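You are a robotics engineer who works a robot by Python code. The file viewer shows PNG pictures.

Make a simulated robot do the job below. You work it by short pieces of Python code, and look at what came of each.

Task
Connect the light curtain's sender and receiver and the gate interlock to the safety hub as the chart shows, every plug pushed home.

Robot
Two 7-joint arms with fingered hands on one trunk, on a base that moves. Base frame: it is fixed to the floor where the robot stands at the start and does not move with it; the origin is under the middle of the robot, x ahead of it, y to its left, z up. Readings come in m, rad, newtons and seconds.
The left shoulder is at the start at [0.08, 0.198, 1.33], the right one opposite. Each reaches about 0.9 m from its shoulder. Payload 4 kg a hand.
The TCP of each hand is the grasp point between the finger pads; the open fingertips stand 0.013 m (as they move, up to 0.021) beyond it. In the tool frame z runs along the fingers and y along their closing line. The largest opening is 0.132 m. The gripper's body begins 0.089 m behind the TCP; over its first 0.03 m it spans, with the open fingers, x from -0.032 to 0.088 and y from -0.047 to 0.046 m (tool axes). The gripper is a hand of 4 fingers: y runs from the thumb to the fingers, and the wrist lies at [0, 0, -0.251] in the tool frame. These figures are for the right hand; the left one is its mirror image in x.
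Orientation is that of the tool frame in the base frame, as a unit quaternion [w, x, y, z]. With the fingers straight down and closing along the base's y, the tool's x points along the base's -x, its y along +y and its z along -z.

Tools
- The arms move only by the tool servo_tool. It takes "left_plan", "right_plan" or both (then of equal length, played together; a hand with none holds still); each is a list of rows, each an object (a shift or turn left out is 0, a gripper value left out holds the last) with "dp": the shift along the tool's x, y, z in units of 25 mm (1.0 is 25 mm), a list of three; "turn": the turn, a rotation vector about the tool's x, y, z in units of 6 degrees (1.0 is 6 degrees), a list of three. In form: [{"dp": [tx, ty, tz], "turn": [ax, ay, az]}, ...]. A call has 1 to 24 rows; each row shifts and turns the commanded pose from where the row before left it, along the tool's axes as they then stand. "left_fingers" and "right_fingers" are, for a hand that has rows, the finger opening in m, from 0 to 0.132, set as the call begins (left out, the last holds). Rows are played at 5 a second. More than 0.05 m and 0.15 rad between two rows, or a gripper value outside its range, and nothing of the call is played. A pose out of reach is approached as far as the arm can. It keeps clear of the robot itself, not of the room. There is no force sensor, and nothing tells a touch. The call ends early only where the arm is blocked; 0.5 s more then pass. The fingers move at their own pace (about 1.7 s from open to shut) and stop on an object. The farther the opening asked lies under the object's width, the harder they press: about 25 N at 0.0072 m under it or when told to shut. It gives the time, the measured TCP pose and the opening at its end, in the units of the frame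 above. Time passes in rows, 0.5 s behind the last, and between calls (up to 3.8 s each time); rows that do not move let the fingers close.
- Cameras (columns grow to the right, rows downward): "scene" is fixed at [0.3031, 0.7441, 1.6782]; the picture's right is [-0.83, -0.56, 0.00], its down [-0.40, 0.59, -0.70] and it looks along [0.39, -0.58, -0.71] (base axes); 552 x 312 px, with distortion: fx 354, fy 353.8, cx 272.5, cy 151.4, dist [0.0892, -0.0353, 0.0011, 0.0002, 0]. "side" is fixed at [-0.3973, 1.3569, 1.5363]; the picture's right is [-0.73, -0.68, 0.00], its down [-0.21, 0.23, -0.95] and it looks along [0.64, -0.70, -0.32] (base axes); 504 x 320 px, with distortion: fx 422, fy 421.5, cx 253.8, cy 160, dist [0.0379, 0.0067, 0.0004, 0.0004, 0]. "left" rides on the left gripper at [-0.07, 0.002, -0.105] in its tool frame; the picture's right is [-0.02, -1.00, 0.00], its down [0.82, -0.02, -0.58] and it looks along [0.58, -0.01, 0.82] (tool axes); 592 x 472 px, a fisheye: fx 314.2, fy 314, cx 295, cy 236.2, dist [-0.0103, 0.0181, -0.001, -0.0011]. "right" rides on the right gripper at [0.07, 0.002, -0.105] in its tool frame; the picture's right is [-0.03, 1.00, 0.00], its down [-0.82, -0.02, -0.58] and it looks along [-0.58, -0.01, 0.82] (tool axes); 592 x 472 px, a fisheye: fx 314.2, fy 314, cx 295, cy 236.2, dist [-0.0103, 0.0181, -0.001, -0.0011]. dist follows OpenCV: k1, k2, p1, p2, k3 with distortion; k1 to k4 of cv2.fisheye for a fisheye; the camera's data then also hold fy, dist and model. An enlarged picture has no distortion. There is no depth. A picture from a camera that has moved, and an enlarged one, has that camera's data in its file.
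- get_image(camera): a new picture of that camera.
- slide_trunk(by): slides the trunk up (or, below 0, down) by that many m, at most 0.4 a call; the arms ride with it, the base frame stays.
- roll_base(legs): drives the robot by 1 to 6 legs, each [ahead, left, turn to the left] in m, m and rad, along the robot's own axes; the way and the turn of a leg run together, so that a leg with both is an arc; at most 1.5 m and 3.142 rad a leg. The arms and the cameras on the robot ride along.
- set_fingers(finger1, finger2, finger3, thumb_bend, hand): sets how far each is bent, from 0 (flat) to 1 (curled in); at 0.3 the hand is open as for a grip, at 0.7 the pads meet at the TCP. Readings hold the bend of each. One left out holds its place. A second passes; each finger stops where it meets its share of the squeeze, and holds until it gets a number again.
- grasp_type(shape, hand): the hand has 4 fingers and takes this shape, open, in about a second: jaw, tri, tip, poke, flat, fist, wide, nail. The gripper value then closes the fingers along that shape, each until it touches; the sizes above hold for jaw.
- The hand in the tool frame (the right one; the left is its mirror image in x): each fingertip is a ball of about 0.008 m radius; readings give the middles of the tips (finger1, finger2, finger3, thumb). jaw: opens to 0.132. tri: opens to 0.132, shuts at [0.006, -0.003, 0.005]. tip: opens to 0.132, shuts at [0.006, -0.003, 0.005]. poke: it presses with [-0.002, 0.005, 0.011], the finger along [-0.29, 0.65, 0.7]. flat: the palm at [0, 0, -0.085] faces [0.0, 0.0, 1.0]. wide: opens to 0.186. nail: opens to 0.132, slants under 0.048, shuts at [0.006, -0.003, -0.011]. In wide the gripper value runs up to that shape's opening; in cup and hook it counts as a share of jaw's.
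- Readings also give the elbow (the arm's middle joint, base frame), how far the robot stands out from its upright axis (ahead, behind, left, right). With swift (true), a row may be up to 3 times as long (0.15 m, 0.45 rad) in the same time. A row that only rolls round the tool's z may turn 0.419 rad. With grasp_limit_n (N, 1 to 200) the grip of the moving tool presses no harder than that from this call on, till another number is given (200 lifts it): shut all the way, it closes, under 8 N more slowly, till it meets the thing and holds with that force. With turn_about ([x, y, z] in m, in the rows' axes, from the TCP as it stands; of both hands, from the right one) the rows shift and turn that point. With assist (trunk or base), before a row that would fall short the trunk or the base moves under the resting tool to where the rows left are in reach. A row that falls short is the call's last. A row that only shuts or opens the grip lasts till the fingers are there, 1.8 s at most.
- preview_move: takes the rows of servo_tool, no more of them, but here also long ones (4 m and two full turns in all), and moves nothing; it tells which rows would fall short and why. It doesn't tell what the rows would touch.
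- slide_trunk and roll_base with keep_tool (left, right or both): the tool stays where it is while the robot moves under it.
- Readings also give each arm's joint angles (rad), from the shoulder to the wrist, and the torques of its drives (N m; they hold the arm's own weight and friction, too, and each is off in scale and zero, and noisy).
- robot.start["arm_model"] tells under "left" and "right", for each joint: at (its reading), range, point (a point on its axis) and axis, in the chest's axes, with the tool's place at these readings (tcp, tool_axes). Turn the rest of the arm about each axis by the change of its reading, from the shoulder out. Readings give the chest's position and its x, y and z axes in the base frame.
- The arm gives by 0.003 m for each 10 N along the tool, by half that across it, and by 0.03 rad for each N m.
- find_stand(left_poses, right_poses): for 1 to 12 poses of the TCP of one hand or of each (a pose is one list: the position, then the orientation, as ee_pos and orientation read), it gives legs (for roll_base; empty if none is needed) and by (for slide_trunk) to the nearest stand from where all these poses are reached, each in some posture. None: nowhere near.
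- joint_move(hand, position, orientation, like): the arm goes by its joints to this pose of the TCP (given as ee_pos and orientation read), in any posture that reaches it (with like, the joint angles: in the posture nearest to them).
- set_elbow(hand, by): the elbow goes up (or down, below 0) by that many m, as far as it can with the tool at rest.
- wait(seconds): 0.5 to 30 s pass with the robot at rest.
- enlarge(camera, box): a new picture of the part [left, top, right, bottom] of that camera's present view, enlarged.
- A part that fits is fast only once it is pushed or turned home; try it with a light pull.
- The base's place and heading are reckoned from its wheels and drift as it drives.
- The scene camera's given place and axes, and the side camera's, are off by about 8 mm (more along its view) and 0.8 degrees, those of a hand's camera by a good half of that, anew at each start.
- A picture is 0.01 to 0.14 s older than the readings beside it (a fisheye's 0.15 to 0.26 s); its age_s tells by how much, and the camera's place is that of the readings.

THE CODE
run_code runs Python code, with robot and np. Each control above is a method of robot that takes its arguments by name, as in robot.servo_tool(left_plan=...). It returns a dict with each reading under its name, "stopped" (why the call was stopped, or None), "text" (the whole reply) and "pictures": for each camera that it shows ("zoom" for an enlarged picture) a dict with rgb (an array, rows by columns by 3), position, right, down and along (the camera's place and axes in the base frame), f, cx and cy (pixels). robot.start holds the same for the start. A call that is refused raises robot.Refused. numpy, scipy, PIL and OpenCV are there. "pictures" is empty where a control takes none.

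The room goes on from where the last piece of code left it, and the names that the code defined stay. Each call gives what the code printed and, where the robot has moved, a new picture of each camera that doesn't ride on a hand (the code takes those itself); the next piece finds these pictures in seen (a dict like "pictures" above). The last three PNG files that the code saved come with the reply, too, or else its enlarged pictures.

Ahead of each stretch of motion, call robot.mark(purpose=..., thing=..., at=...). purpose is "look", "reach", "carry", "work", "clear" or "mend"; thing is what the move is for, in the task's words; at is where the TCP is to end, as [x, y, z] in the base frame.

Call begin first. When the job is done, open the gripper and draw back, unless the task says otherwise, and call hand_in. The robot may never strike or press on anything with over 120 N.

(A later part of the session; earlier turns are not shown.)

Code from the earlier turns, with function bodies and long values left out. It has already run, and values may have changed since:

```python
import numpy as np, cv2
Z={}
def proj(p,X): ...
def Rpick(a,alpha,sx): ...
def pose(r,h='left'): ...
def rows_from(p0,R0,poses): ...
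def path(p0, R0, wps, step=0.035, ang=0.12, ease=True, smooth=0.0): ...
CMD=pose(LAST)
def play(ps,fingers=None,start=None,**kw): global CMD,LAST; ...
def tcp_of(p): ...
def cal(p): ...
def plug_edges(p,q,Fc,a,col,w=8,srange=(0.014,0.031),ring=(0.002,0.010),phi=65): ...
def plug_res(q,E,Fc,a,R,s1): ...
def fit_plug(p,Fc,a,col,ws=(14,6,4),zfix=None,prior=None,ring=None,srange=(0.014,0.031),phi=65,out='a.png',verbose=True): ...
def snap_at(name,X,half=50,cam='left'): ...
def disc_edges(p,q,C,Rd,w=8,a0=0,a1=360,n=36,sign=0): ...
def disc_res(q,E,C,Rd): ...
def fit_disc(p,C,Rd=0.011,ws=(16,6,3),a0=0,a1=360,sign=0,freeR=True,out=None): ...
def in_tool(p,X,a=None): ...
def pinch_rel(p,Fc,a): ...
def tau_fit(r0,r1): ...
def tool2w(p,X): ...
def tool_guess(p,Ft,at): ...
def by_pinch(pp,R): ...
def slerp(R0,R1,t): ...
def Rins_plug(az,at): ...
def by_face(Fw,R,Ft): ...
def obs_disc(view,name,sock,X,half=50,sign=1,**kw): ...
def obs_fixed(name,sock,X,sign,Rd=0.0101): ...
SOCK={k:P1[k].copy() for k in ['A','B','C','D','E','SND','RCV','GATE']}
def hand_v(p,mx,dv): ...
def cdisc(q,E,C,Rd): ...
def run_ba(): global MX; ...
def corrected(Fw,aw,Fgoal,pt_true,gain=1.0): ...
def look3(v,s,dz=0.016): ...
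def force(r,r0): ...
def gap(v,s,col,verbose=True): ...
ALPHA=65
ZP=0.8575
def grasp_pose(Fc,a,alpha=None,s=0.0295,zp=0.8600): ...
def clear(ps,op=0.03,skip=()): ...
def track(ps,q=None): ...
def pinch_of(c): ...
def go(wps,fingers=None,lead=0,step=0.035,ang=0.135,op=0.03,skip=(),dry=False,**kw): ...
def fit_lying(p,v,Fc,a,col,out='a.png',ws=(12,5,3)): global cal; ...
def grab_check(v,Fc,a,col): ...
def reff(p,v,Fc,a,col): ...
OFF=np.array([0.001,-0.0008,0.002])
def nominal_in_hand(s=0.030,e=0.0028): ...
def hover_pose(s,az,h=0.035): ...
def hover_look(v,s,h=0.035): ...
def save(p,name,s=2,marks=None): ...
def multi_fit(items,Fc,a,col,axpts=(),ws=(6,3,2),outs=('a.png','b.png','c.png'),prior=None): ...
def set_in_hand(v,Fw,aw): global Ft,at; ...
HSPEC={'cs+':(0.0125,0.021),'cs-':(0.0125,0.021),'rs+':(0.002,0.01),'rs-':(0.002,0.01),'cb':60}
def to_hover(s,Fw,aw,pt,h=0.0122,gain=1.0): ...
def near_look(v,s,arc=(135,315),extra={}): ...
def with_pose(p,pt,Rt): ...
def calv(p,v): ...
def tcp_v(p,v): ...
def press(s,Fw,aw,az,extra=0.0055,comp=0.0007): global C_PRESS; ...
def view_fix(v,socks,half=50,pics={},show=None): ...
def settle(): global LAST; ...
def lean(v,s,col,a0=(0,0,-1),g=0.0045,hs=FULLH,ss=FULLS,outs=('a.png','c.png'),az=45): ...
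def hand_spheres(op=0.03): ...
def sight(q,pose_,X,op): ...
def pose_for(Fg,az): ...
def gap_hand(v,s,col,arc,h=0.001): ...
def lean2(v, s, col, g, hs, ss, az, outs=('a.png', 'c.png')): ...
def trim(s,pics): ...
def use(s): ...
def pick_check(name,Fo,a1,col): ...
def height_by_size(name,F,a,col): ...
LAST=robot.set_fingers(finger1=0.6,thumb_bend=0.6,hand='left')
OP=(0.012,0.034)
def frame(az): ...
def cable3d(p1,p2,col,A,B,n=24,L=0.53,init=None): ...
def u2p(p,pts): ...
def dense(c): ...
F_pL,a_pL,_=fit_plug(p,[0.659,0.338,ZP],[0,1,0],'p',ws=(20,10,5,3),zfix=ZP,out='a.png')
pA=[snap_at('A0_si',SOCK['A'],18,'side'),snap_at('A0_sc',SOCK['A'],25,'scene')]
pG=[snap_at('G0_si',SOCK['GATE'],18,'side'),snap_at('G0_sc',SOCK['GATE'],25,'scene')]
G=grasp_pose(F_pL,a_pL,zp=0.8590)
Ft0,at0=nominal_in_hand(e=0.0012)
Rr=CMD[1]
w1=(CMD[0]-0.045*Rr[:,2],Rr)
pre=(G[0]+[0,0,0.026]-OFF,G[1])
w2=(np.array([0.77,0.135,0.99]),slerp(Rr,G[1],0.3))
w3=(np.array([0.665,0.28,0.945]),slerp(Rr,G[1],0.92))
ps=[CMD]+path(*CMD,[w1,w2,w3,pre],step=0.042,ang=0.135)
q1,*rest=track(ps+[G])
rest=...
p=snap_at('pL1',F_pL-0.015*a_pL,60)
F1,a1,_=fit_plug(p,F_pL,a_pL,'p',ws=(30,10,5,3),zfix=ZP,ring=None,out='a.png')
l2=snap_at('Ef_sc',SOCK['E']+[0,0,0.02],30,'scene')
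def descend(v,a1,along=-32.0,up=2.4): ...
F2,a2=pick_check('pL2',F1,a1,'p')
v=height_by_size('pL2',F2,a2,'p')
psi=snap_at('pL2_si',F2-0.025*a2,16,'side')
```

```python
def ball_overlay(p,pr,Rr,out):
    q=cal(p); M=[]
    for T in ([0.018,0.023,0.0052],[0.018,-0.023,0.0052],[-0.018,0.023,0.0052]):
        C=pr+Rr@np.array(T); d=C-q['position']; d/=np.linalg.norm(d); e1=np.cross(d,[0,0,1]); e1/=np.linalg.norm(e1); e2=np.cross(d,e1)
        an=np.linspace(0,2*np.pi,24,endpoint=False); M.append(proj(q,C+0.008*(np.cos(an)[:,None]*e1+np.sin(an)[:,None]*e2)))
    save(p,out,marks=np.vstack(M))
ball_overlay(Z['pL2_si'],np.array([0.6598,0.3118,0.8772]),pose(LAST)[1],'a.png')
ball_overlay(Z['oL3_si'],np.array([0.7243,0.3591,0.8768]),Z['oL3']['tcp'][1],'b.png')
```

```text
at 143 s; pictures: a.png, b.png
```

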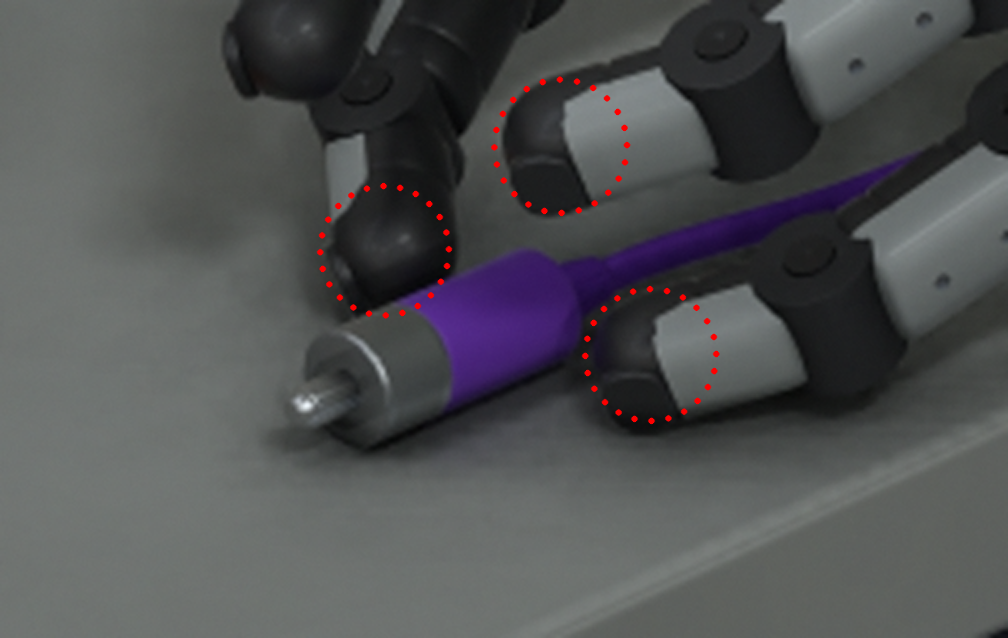

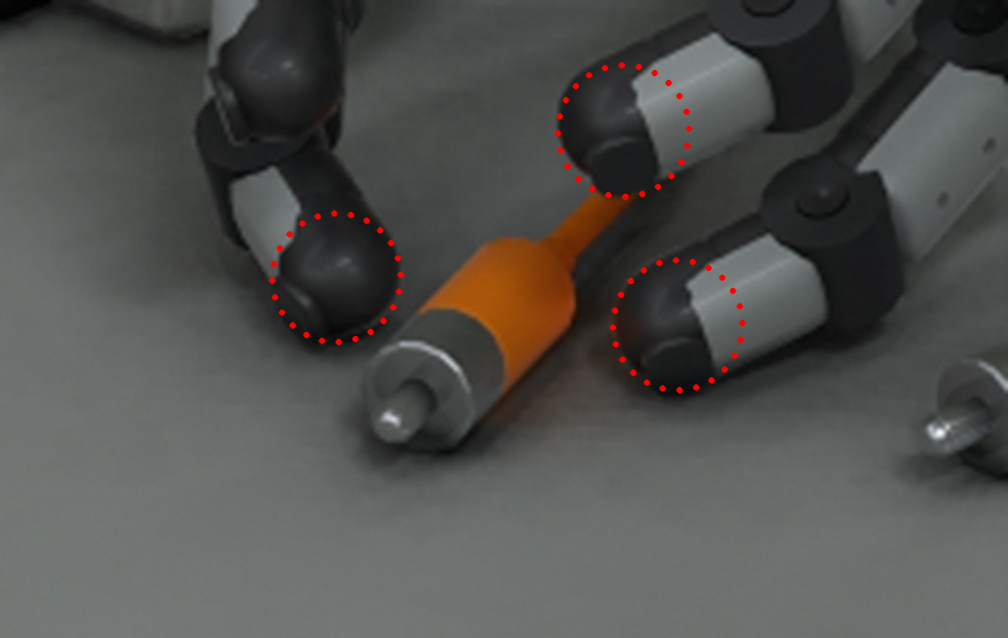

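```python
r=play([CMD],fingers=0.0); print(r['left_bend'],r['left_fingertips'])
LAST=robot.set_fingers(finger1=0.6,thumb_bend=0.6,hand='left'); print(LAST['t'],LAST['left_bend'],LAST['left_fingertips'],LAST['left_ee_pos'])
p=snap_at('pL3',F2-0.015*a2,60); F5,a5,_=fit_plug(p,F2,a2,'p',ws=(25,10,5,3),zfix=ZP,ring=None,srange=(0.013,0.021),out='a.png'); pt,Rt=tcp_of(p); Ft,at=Rt.T@(F5-pt),Rt.T@a5; print(Ft,at,pt)
```

```text
t 144.8 stopped None pos [0.6598 0.3123 0.8777] err mm [0.2 0.1 2.6] rot err deg [0.22 0.1  0.21] w 0.0035
   q [-0.333, -0.531, 1.159, 0.761, -0.257, -2.255, -2.014] tau [0.4, 8.79, 9.34, 6.37, -0.93, -0.78, -0.1] chest [0.2622, -0.0033, 1.334]
[0.71, 0.69, 0.67, 0.72] [[-0.0183, 0.0062, 0.0032], [0.0177, 0.0095, 0.0046], [0.0188, -0.0145, 0.0044], [-0.0183, -0.0046, 0.0035]]
145.8 [0.6, 0.69, 0.67, 0.6] [[-0.0178, 0.0232, 0.0041], [0.0188, 0.0094, 0.0041], [0.0188, -0.0145, 0.0044], [-0.0186, -0.0242, 0.0055]] [0.6598, 0.3123, 0.8779]
plug face [0.6614 0.3392 0.8575] axis [-0.0207  0.9998  0.0001] rms mm 0.031
[ 0.0068 -0.0016  0.0343] [-0.4209  0.0141  0.907 ] [0.66   0.3109 0.8781]
at 146 s; pictures: scene, side, a.png
```

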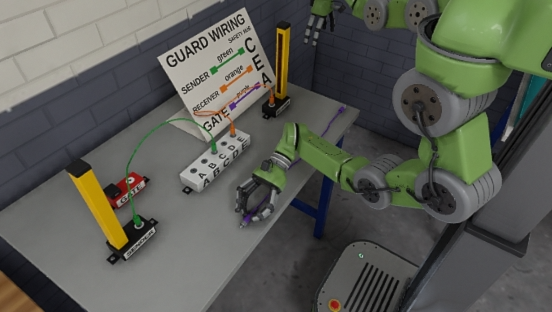

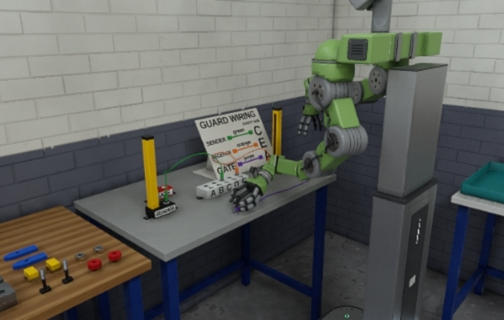

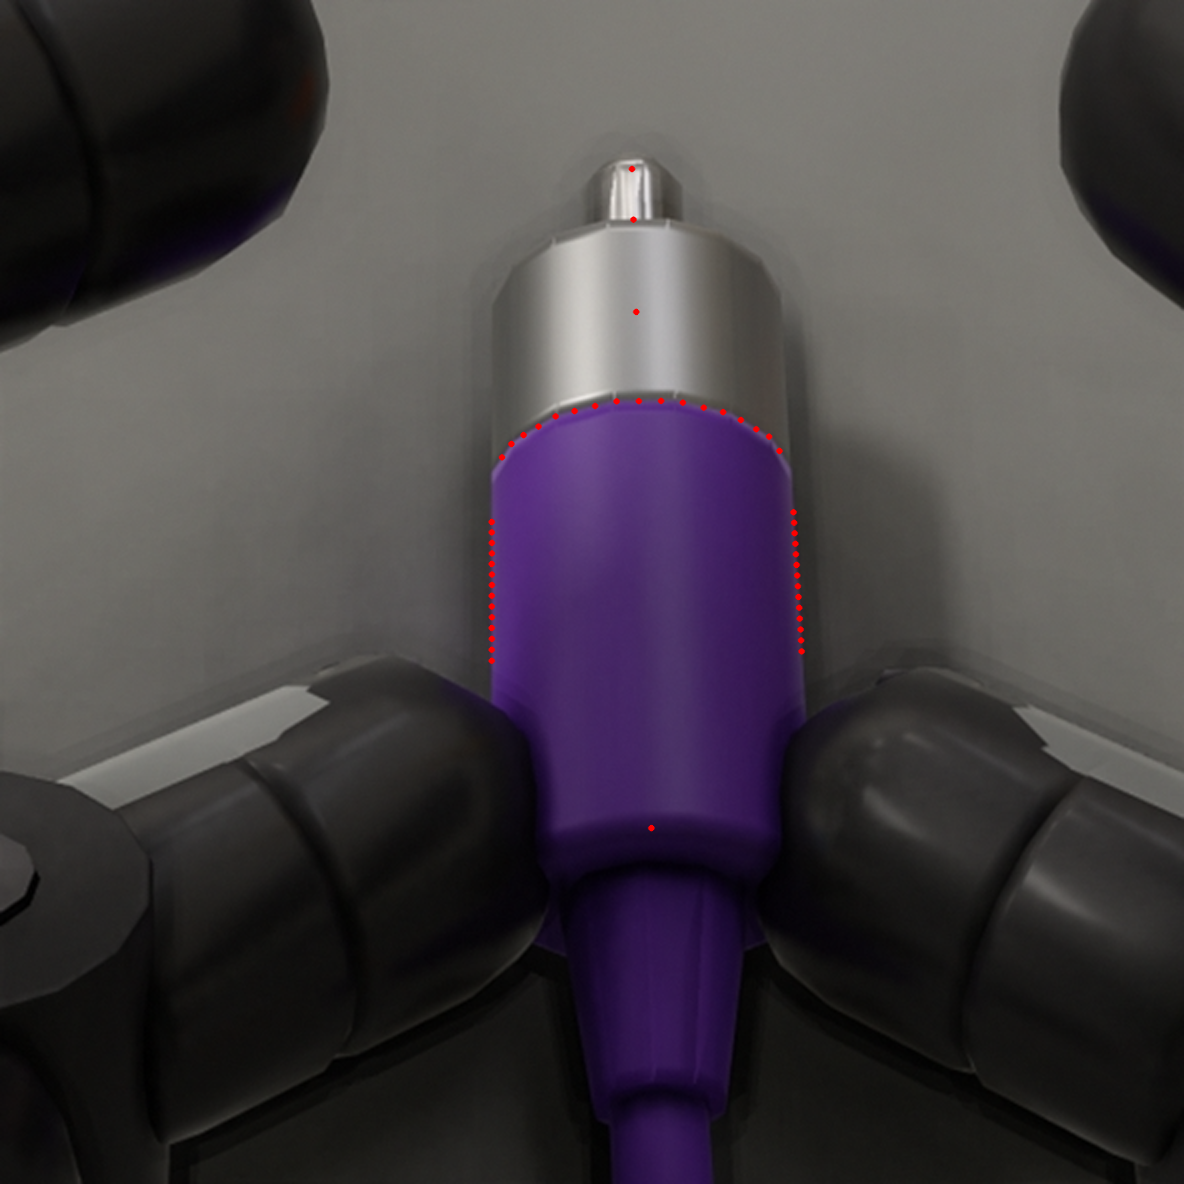

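```python
AZ=22; fR,lR,BR=frame(AZ); ARC=(130+AZ-45,320+AZ-45); use('A')
hov=hover_pose('A',AZ,0.032); up=(CMD[0]+[0.003,-0.003,0.04],CMD[1]); mid=(np.array([0.76,0.295,0.985]),slerp(CMD[1],hov[1],0.55)); m2=(hov[0]+[-0.018,0.0,0.012],slerp(CMD[1],hov[1],0.94))
robot.mark(purpose='carry',thing='purple plug to hub socket A',at=hov[0].tolist())
r=go([up,mid,m2,hov],op=OP); settle(); print(LAST['left_bend'],LAST['left_fingertips'])
view_fix('z1',{'A':{}})
Fw,aw=hover_look('z1','A',0.032); print(Fw-SOCK['A'],aw)
```

```text
rows 20 clear {'table': (np.float64(18.0), 0, [0.018, 0.014, 0.005]), 'plugC': (np.float64(24.1), 19, [-0.018, 0.04, -0.009])}
t 150.3 stopped None pos [0.8543 0.2798 0.952 ] err mm [-1.2  0.2  3.3] rot err deg [ 0.32 -0.39  0.07] w 0.0336
   q [0.099, -0.3, 1.349, 0.836, 0.408, -1.761, -0.754] tau [0.08, 14.59, 11.85, 7.67, -0.18, 0.36, -0.14] chest [0.263, -0.0019, 1.3338]
    [0.6, 0.69, 0.67, 0.6] [[-0.018, 0.0251, 0.0053], [0.0188, 0.0094, 0.0041], [0.0188, -0.0145, 0.0044], [-0.0186, -0.0242, 0.0055]]
[0.6, 0.69, 0.67, 0.6] [[-0.018, 0.0251, 0.0053], [0.0188, 0.0094, 0.0041], [0.0188, -0.0145, 0.0044], [-0.0186, -0.0242, 0.0055]]
disc [0.876  0.2891 0.891 ] R mm 10.007 rms mm 0.023
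view z1 [-1.1026 -0.7622 -0.5321] [-0.0013 -0.0009  0.0005] cost 2.8 true-cmd [ 0.1605 -0.3979  3.1823]
[-0.0007  0.0006  0.0333] [ 0.0057  0.0056 -1.    ]
at 151 s; pictures: scene, side, a.png, b.png, c.png
```

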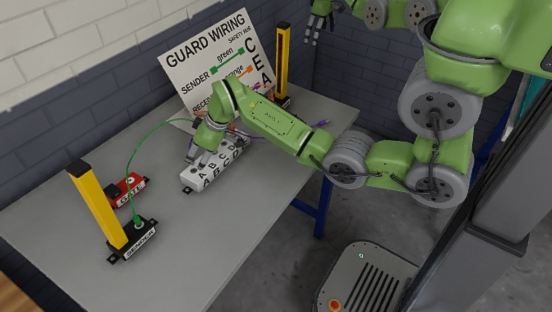

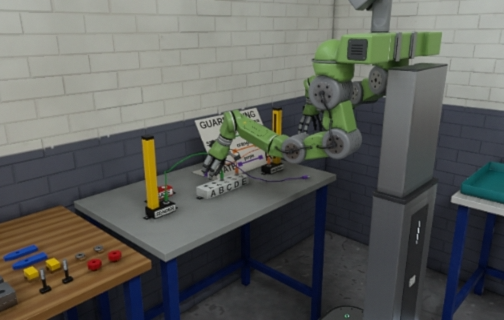

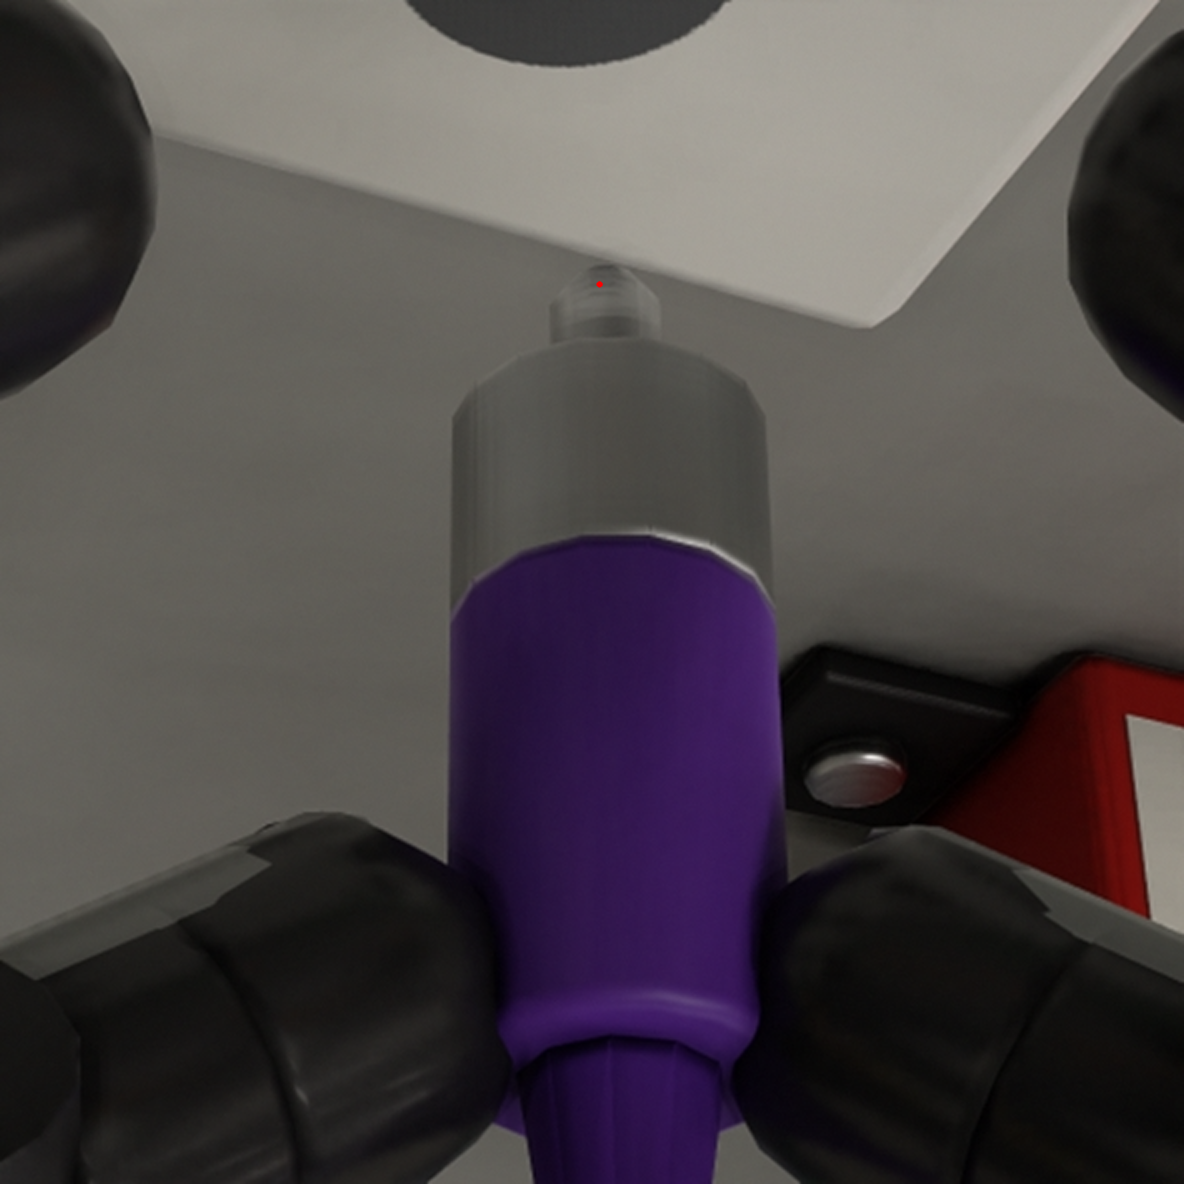

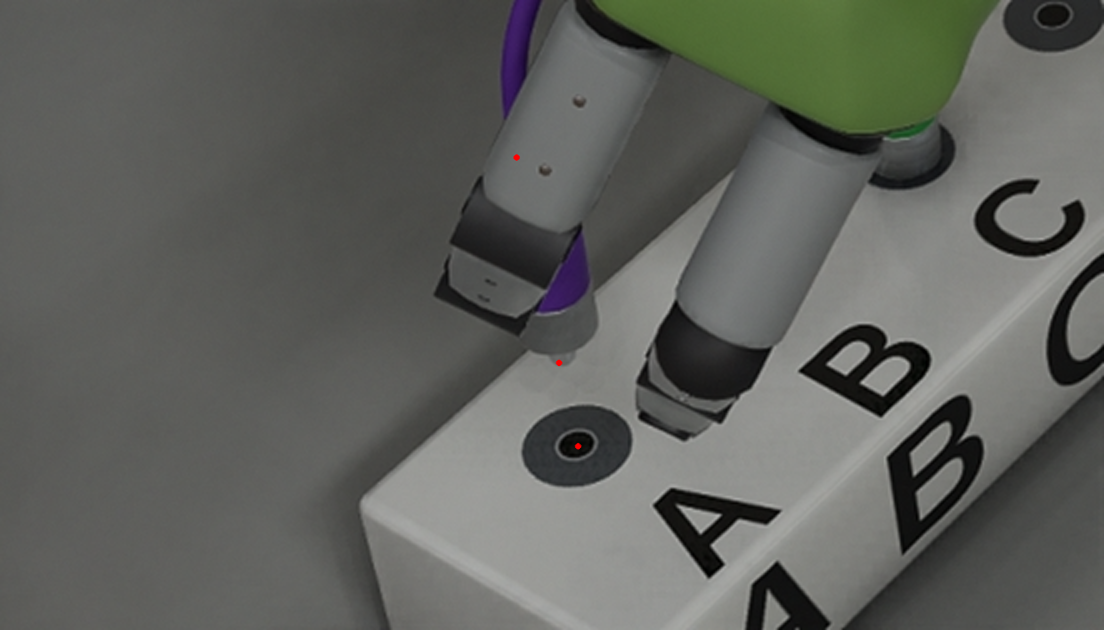

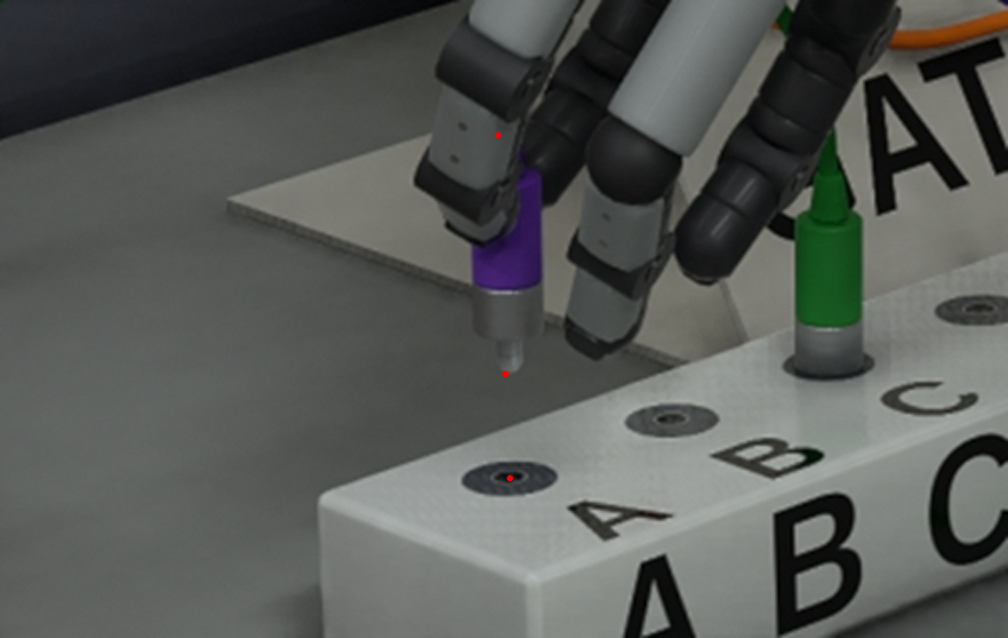

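```python
ph,psc,psi=Z['z1_p'],Z['z1_sc'],Z['z1_si']; qh,qsc,qsi=[calv(p,'z1') for p in (ph,psc,psi)]
SS5={'cs+':(0.0125,0.02),'cs-':(0.0125,0.032),'rs+':(0.002,0.009),'rs-':(0.002,0.009),'cb':45}
SC5={'cs-':(0.0125,0.026),'rs-':(0.002,0.009)}
Fw,aw=multi_fit([(ph,qh,HSPEC,0.00008),(psc,qsc,SC5,0.0003),(psi,qsi,SS5,0.0002)],Fw-0.0008*fR+[0,0,0.0005],aw-0.01*fR,'p',ws=(6,3,2))
print('face rel socket [fwd,left,up]',BR@(Fw-SOCK['A'])*1e3,'lean',np.degrees(-(BR@aw)[:2])); pt=set_in_hand('z1',Fw,aw)
```

```text
face [0.8731 0.2887 0.9248] axis [ 0.0107  0.0172 -0.9998] dR [-0.1141 -0.026  -0.157 ] cost 40.5 sd [0.0703 0.0383 0.0537] [0.199  0.2211]
face rel socket [fwd,left,up] [-1.5212  0.9918 34.2847] lean [-0.9379 -0.6835]
in hand [ 0.0062 -0.0017  0.033 ] [-0.4127  0.0053  0.9109] theta 24.4 s 30.3 off [-0.7467  1.8783 -0.3492]
at 151 s; pictures: a.png, b.png, c.png
```

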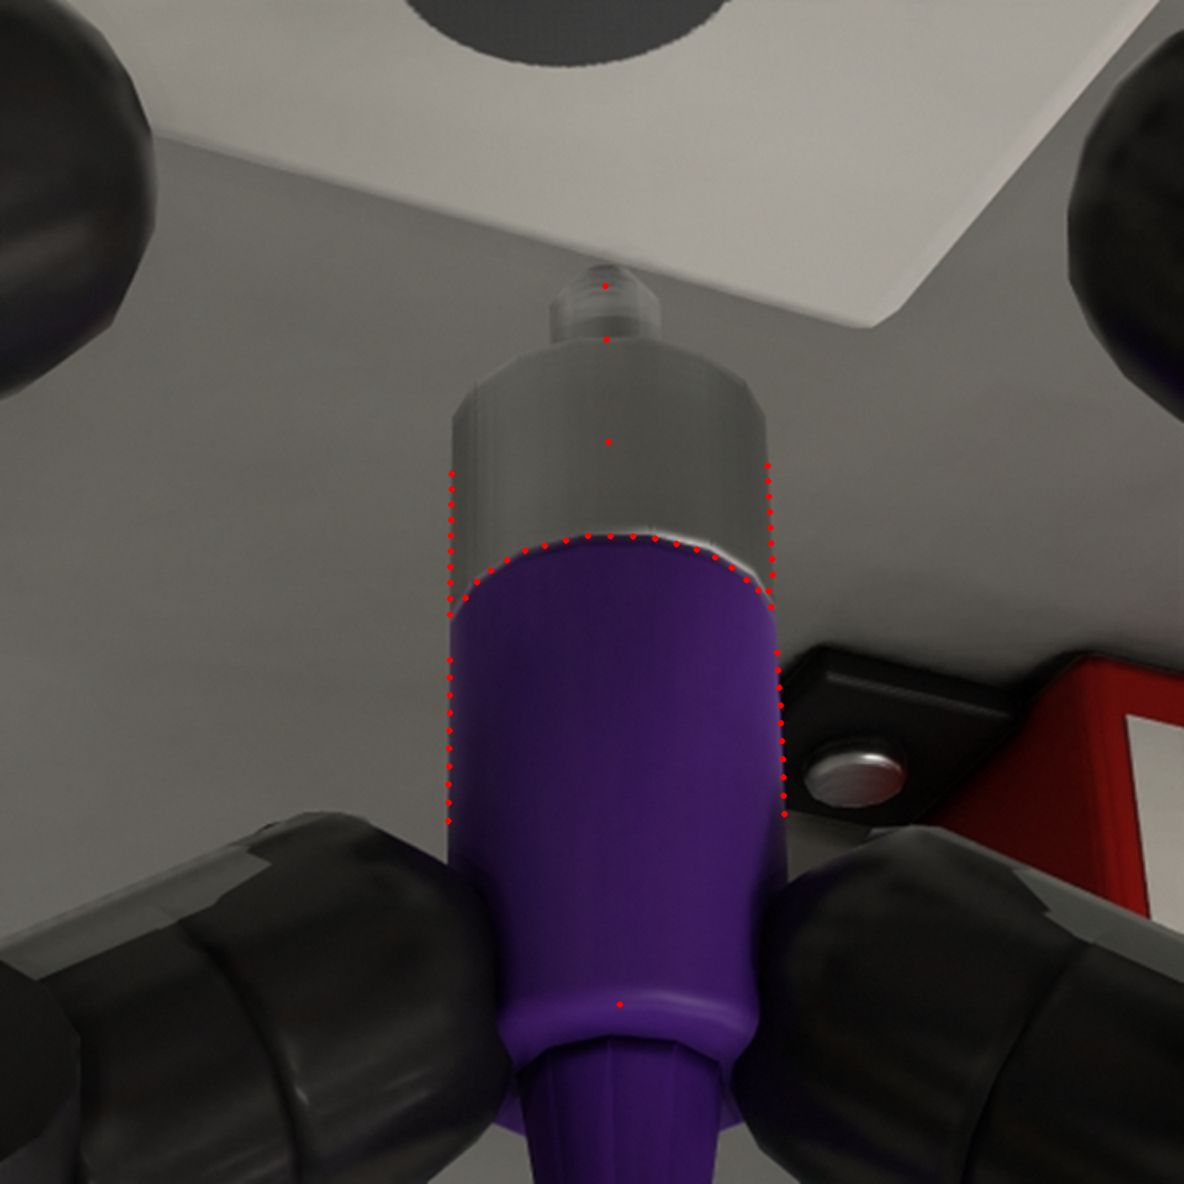

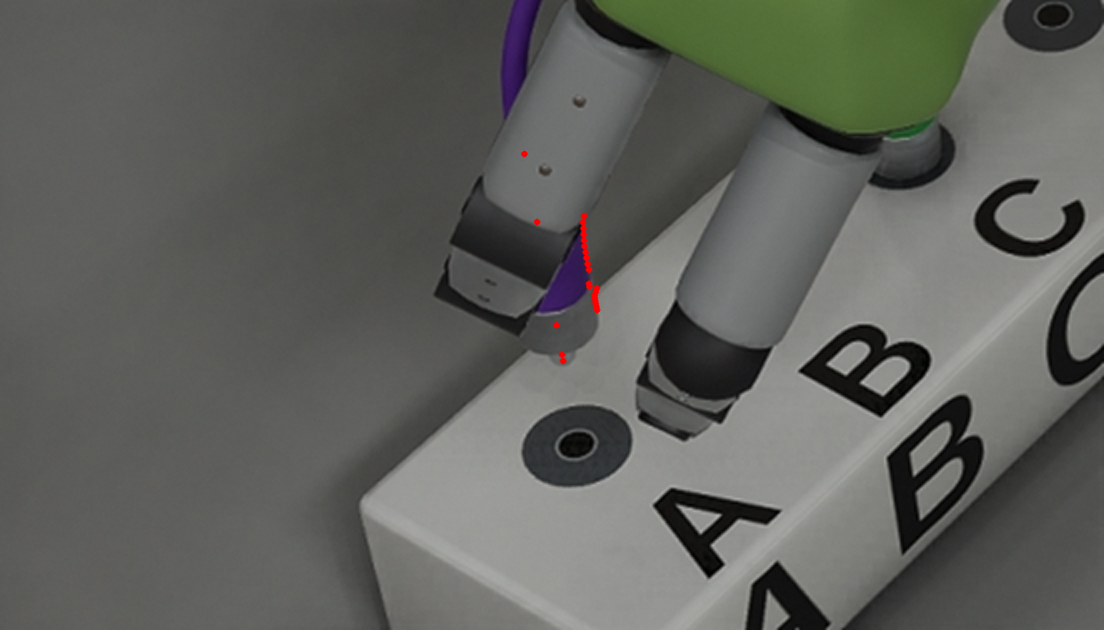

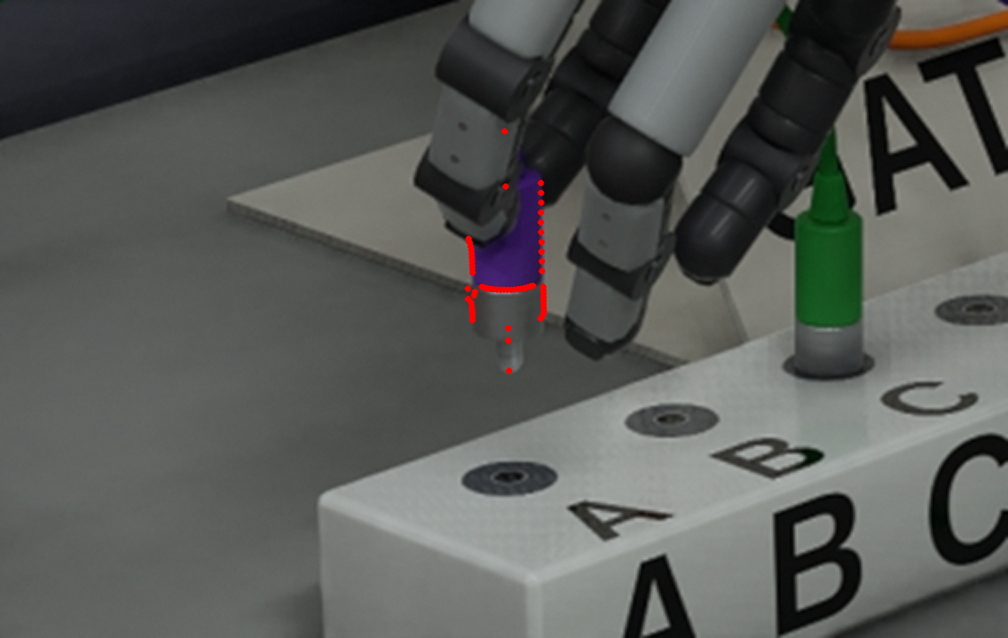

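```python
r=to_hover('A',Fw,aw,pt,h=0.0122,gain=0.8); R_free=r
Fw,aw,pt=near_look('z2','A',arc=ARC)
ph,psc,psi=Z['z2_p'],Z['z2_sc'],Z['z2_si']; qh,qsc,qsi=[calv(p,'z2') for p in (ph,psc,psi)]
Fw,aw=multi_fit([(ph,qh,HSPEC,0.00008),(psi,qsi,SS5,0.0002)],Fw,aw,'p',ws=(4,3,2),outs=('a.png','c.png'))
print('face rel socket [fwd,left,up]',BR@(Fw-SOCK['A'])*1e3,'lean',np.degrees(-(BR@aw)[:2]))
```

```text
clear {'hub': (np.float64(5.2), 0, [-0.018, 0.023, 0.005]), 'plugC': (np.float64(20.9), 0, [-0.018, 0.042, -0.032])}
t 151.7 stopped None pos [0.8566 0.2797 0.93  ] err mm [-0.9  0.1  3.1] rot err deg [ 0.24 -0.08  0.03] w 0.0336
   q [0.108, -0.278, 1.302, 0.812, 0.403, -1.712, -0.777] tau [0.44, 14.91, 11.88, 7.67, -0.13, 0.23, -0.15] chest [0.2629, -0.0019, 1.3338]
disc [0.8735 0.2892 0.8925] R mm 10.007 rms mm 0.026
view z2 [ 1.1736 -0.9698 -1.7898] [-0.0011 -0.0036 -0.0015] cost 4.5 true-cmd [-0.0029 -0.001   2.3803]
pred [-0.0002  0.0003  0.0113] [-0.0007  0.0006 -1.    ]
face [0.874  0.2884 0.9023] axis [-0.0067 -0.001  -1.    ] dR [-0.1327 -0.1512] cost 25.5 sd [0.0669 0.0366 0.0596] [0.2054 0.2268]
face rel socket [fwd,left,up] [-0.795  0.358 11.815] lean [ 0.377 -0.092]
at 152 s; pictures: scene, side, b.png, a.png, c.png
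```

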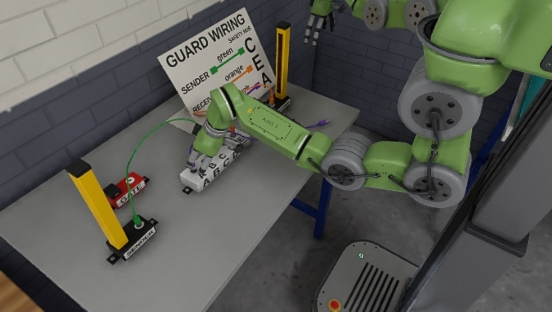

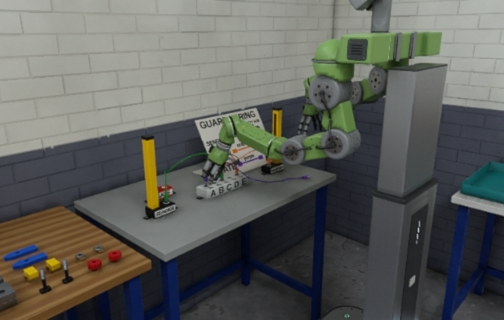

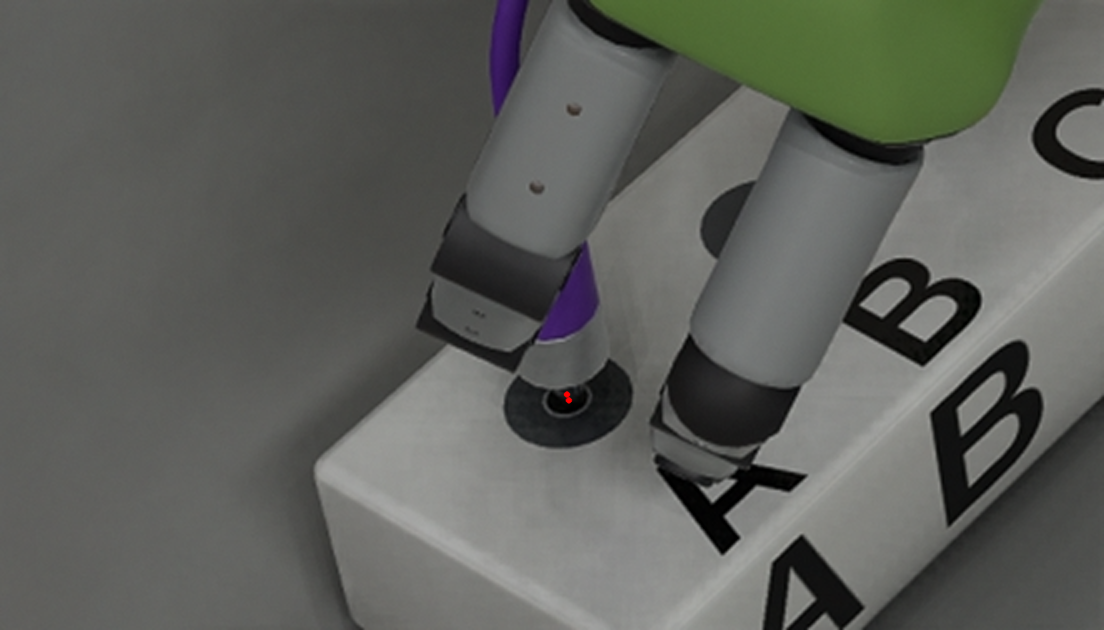

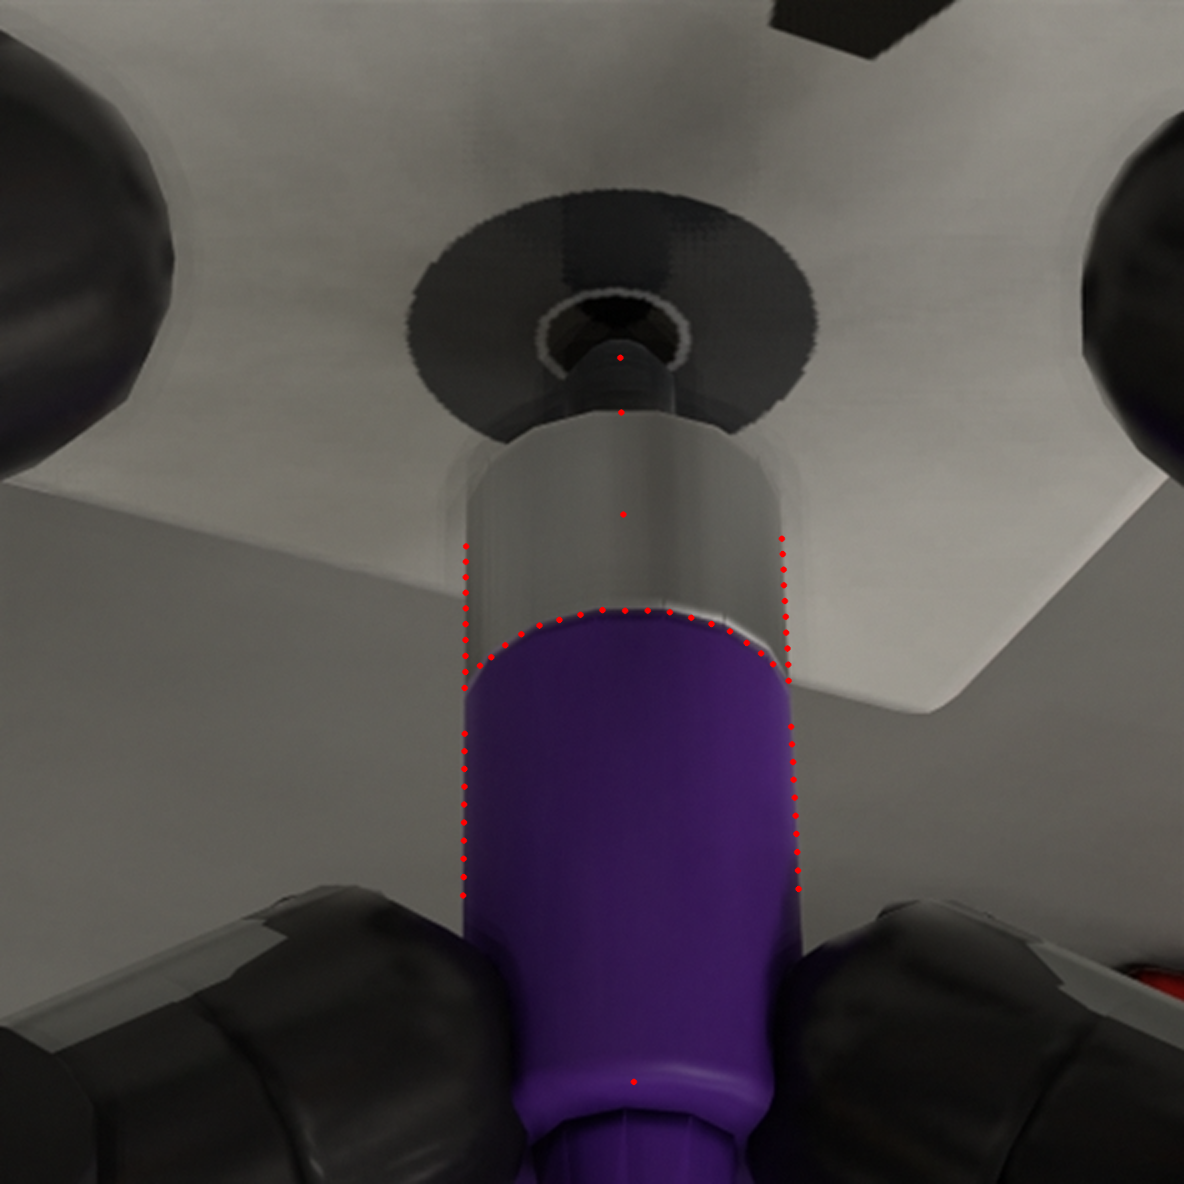

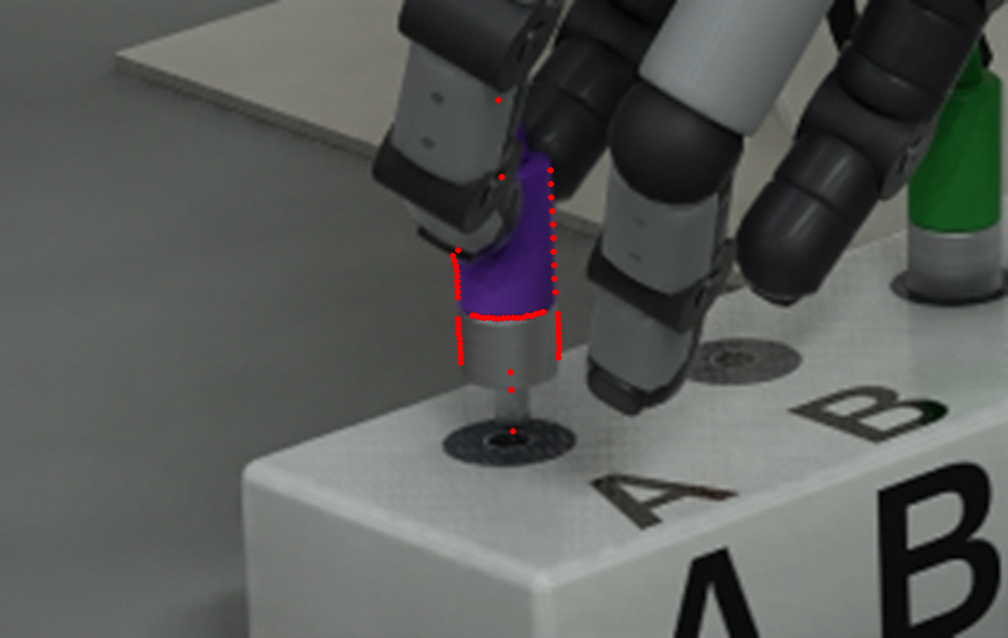

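```python
robot.mark(purpose='work',thing='purple plug into hub socket A',at=(CMD[0]+[0,0,-0.0118]).tolist())
r=press('A',Fw+0.0001*fR,aw,AZ,extra=0.009,comp=0.0004)
look3('z3','A'); gap('z3','A','p'); g=gap_hand('z3','A','p',ARC,0.001); Fw,aw,pw=lean2('z3','A','p',g,HSPEC,SS5,AZ)
```

```text
t 153.6 stopped None pos [0.8585 0.279  0.9162] err mm [ 0.6 -0.4 10.1] rot err deg [ 0.49 -0.89  0.18] w 0.0336
   q [0.105, -0.267, 1.26, 0.808, 0.37, -1.651, -0.794] tau [-0.48, 6.75, 5.66, 2.64, 0.36, -0.2, -0.17] chest [0.2597, -0.0041, 1.3335]
[0.6, 0.69, 0.67, 0.6] [[-0.018, 0.0251, 0.0053], [0.0188, 0.0094, 0.0041], [0.0188, -0.0145, 0.0044], [-0.0186, -0.0242, 0.0055]] F [-2.9592  0.0035 13.5614]
z3 face over socket, mm (scene, side): [np.float64(1.35), np.float64(0.85)]
disc [0.8755 0.2879 0.8901] R mm 10.007 rms mm 0.025
view z3 [-0.6528  0.5082  0.4123] [ 0.0033 -0.0008  0.0006] cost 2.6 true-cmd [ 1.3203 -0.1113 10.8304]
gap by hand camera mm 1.04
face [0.8753 0.2885 0.891 ] axis [-0.0216  0.0161 -0.9996] dR [-0.1258 -0.2129] cost 29.6 sd [0.0781 0.0404 0.0493] [0.2179 0.2497]
[fwd,left,up] mm: face [0.4926 0.0019 0.4478] lean deg [ 0.8004 -1.3206] pinch [ 0.9681  0.0251 30.5995] s 30.1 pinch-axis [0.0544 0.718  0.0158]
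at 154 s; pictures: scene, side, b.png, a.png, c.png
```

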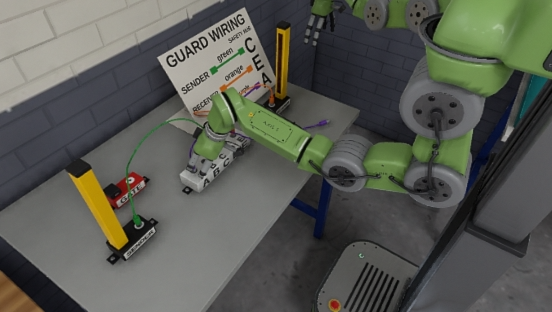

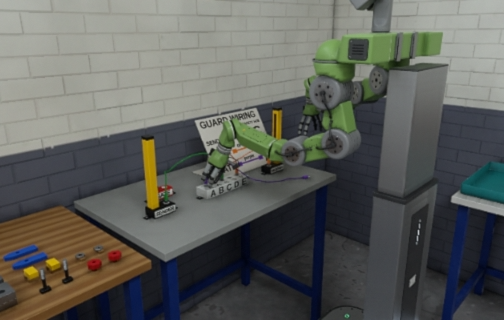

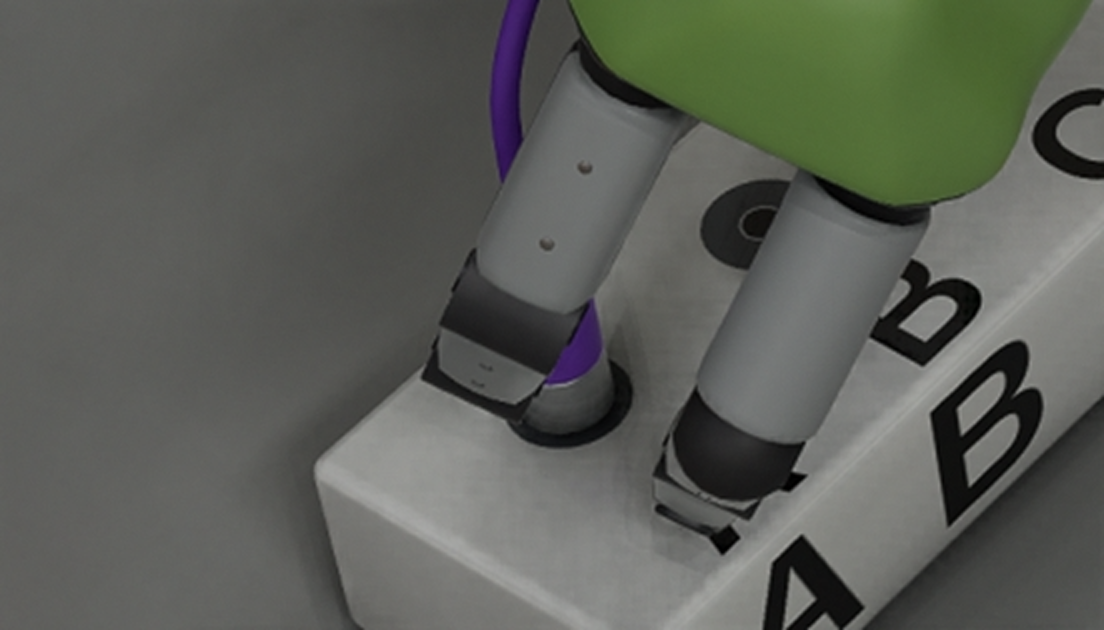

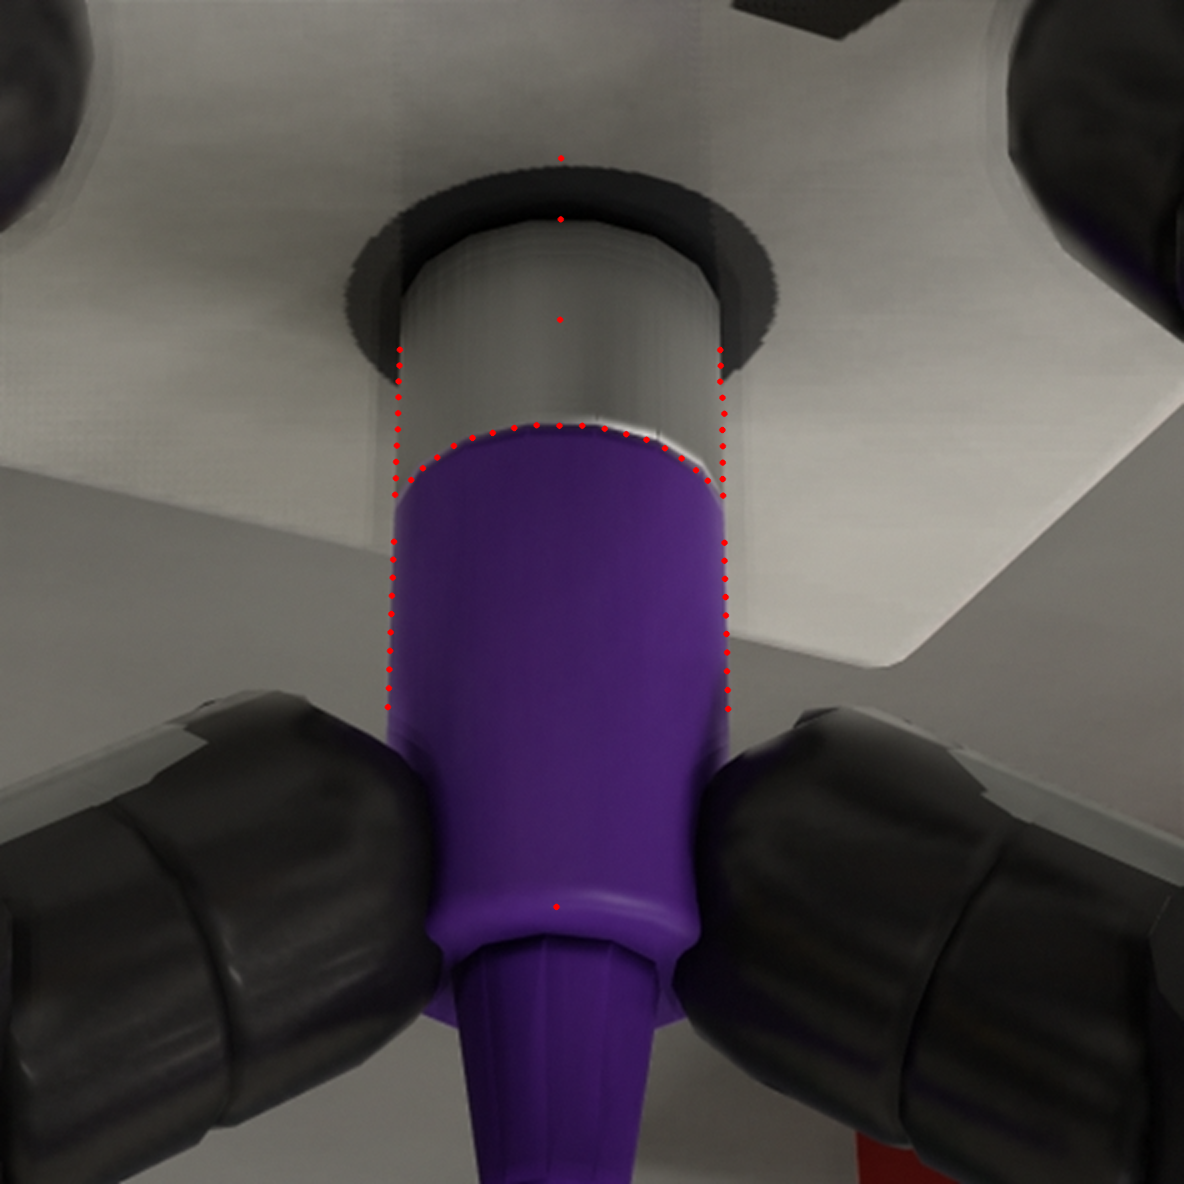

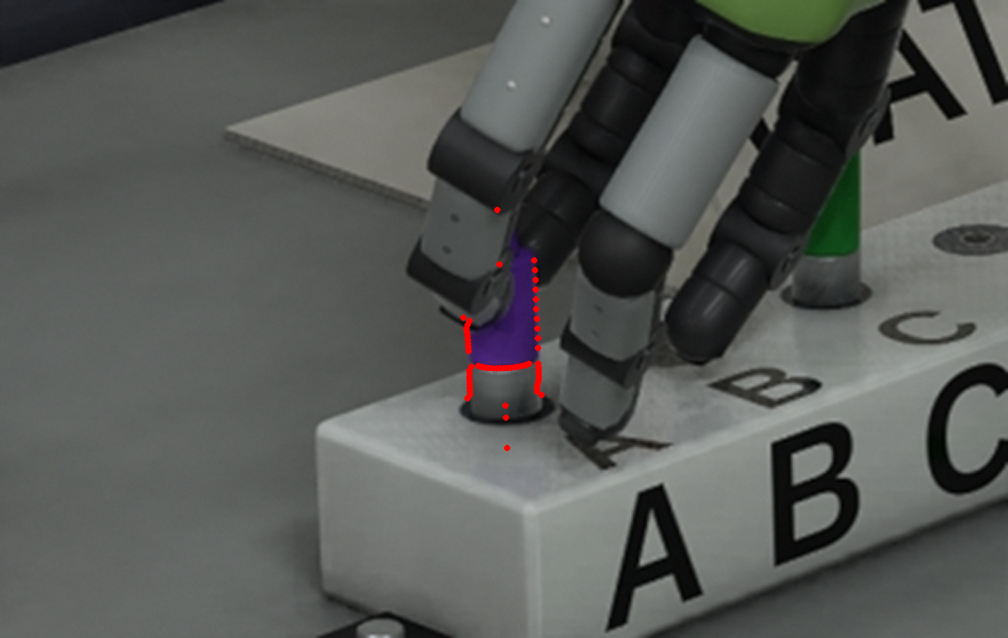

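```python
c0,Rr=CMD; d=-0.0012*fR+0.0007*lR
r=play([(c0+0.7*d+[0,0,-0.0007],Rr),(c0+d+[0,0,-0.0018],Rr),(c0+d+[0,0,-0.0018],Rr)]); print('F',force(r,R_free))
look3('z4','A'); gap('z4','A','p'); g=gap_hand('z4','A','p',ARC,0.001); Fw,aw,pw=lean2('z4','A','p',g,HSPEC,SS5,AZ)
```

```text
t 154.3 stopped None pos [0.8577 0.2789 0.9164] err mm [ 1.2 -0.7 12.1] rot err deg [ 0.66 -1.22  0.21] w 0.0336
   q [0.103, -0.276, 1.26, 0.815, 0.367, -1.646, -0.794] tau [-0.23, 4.85, 4.4, 1.66, 0.53, -0.45, -0.18] chest [0.2594, -0.0042, 1.3335]
F [-2.3547  0.3424 15.8265]
z4 face over socket, mm (scene, side): [np.float64(0.86), np.float64(0.48)]
disc [0.875  0.2884 0.8915] R mm 10.007 rms mm 0.025
view z4 [-0.3066 -0.0962 -0.8961] [ 0.0022 -0.0012 -0.    ] cost 2.4 true-cmd [ 1.9664 -0.4268 11.9574]
gap by hand camera mm 0.2
face [0.875  0.2884 0.8907] axis [ 0.0018  0.0172 -0.9999] dR [-0.1331 -0.2066] cost 30.5 sd [0.0742 0.0396 0.049 ] [0.213  0.2429]
[fwd,left,up] mm: face [ 0.1968 -0.0041  0.1988] lean deg [-0.4665 -0.8739] pinch [ 0.2361  0.1942 29.982 ] s 29.8 pinch-axis [0.2818 0.6525 0.0122]
at 154 s; pictures: scene, side, b.png, a.png, c.png
```

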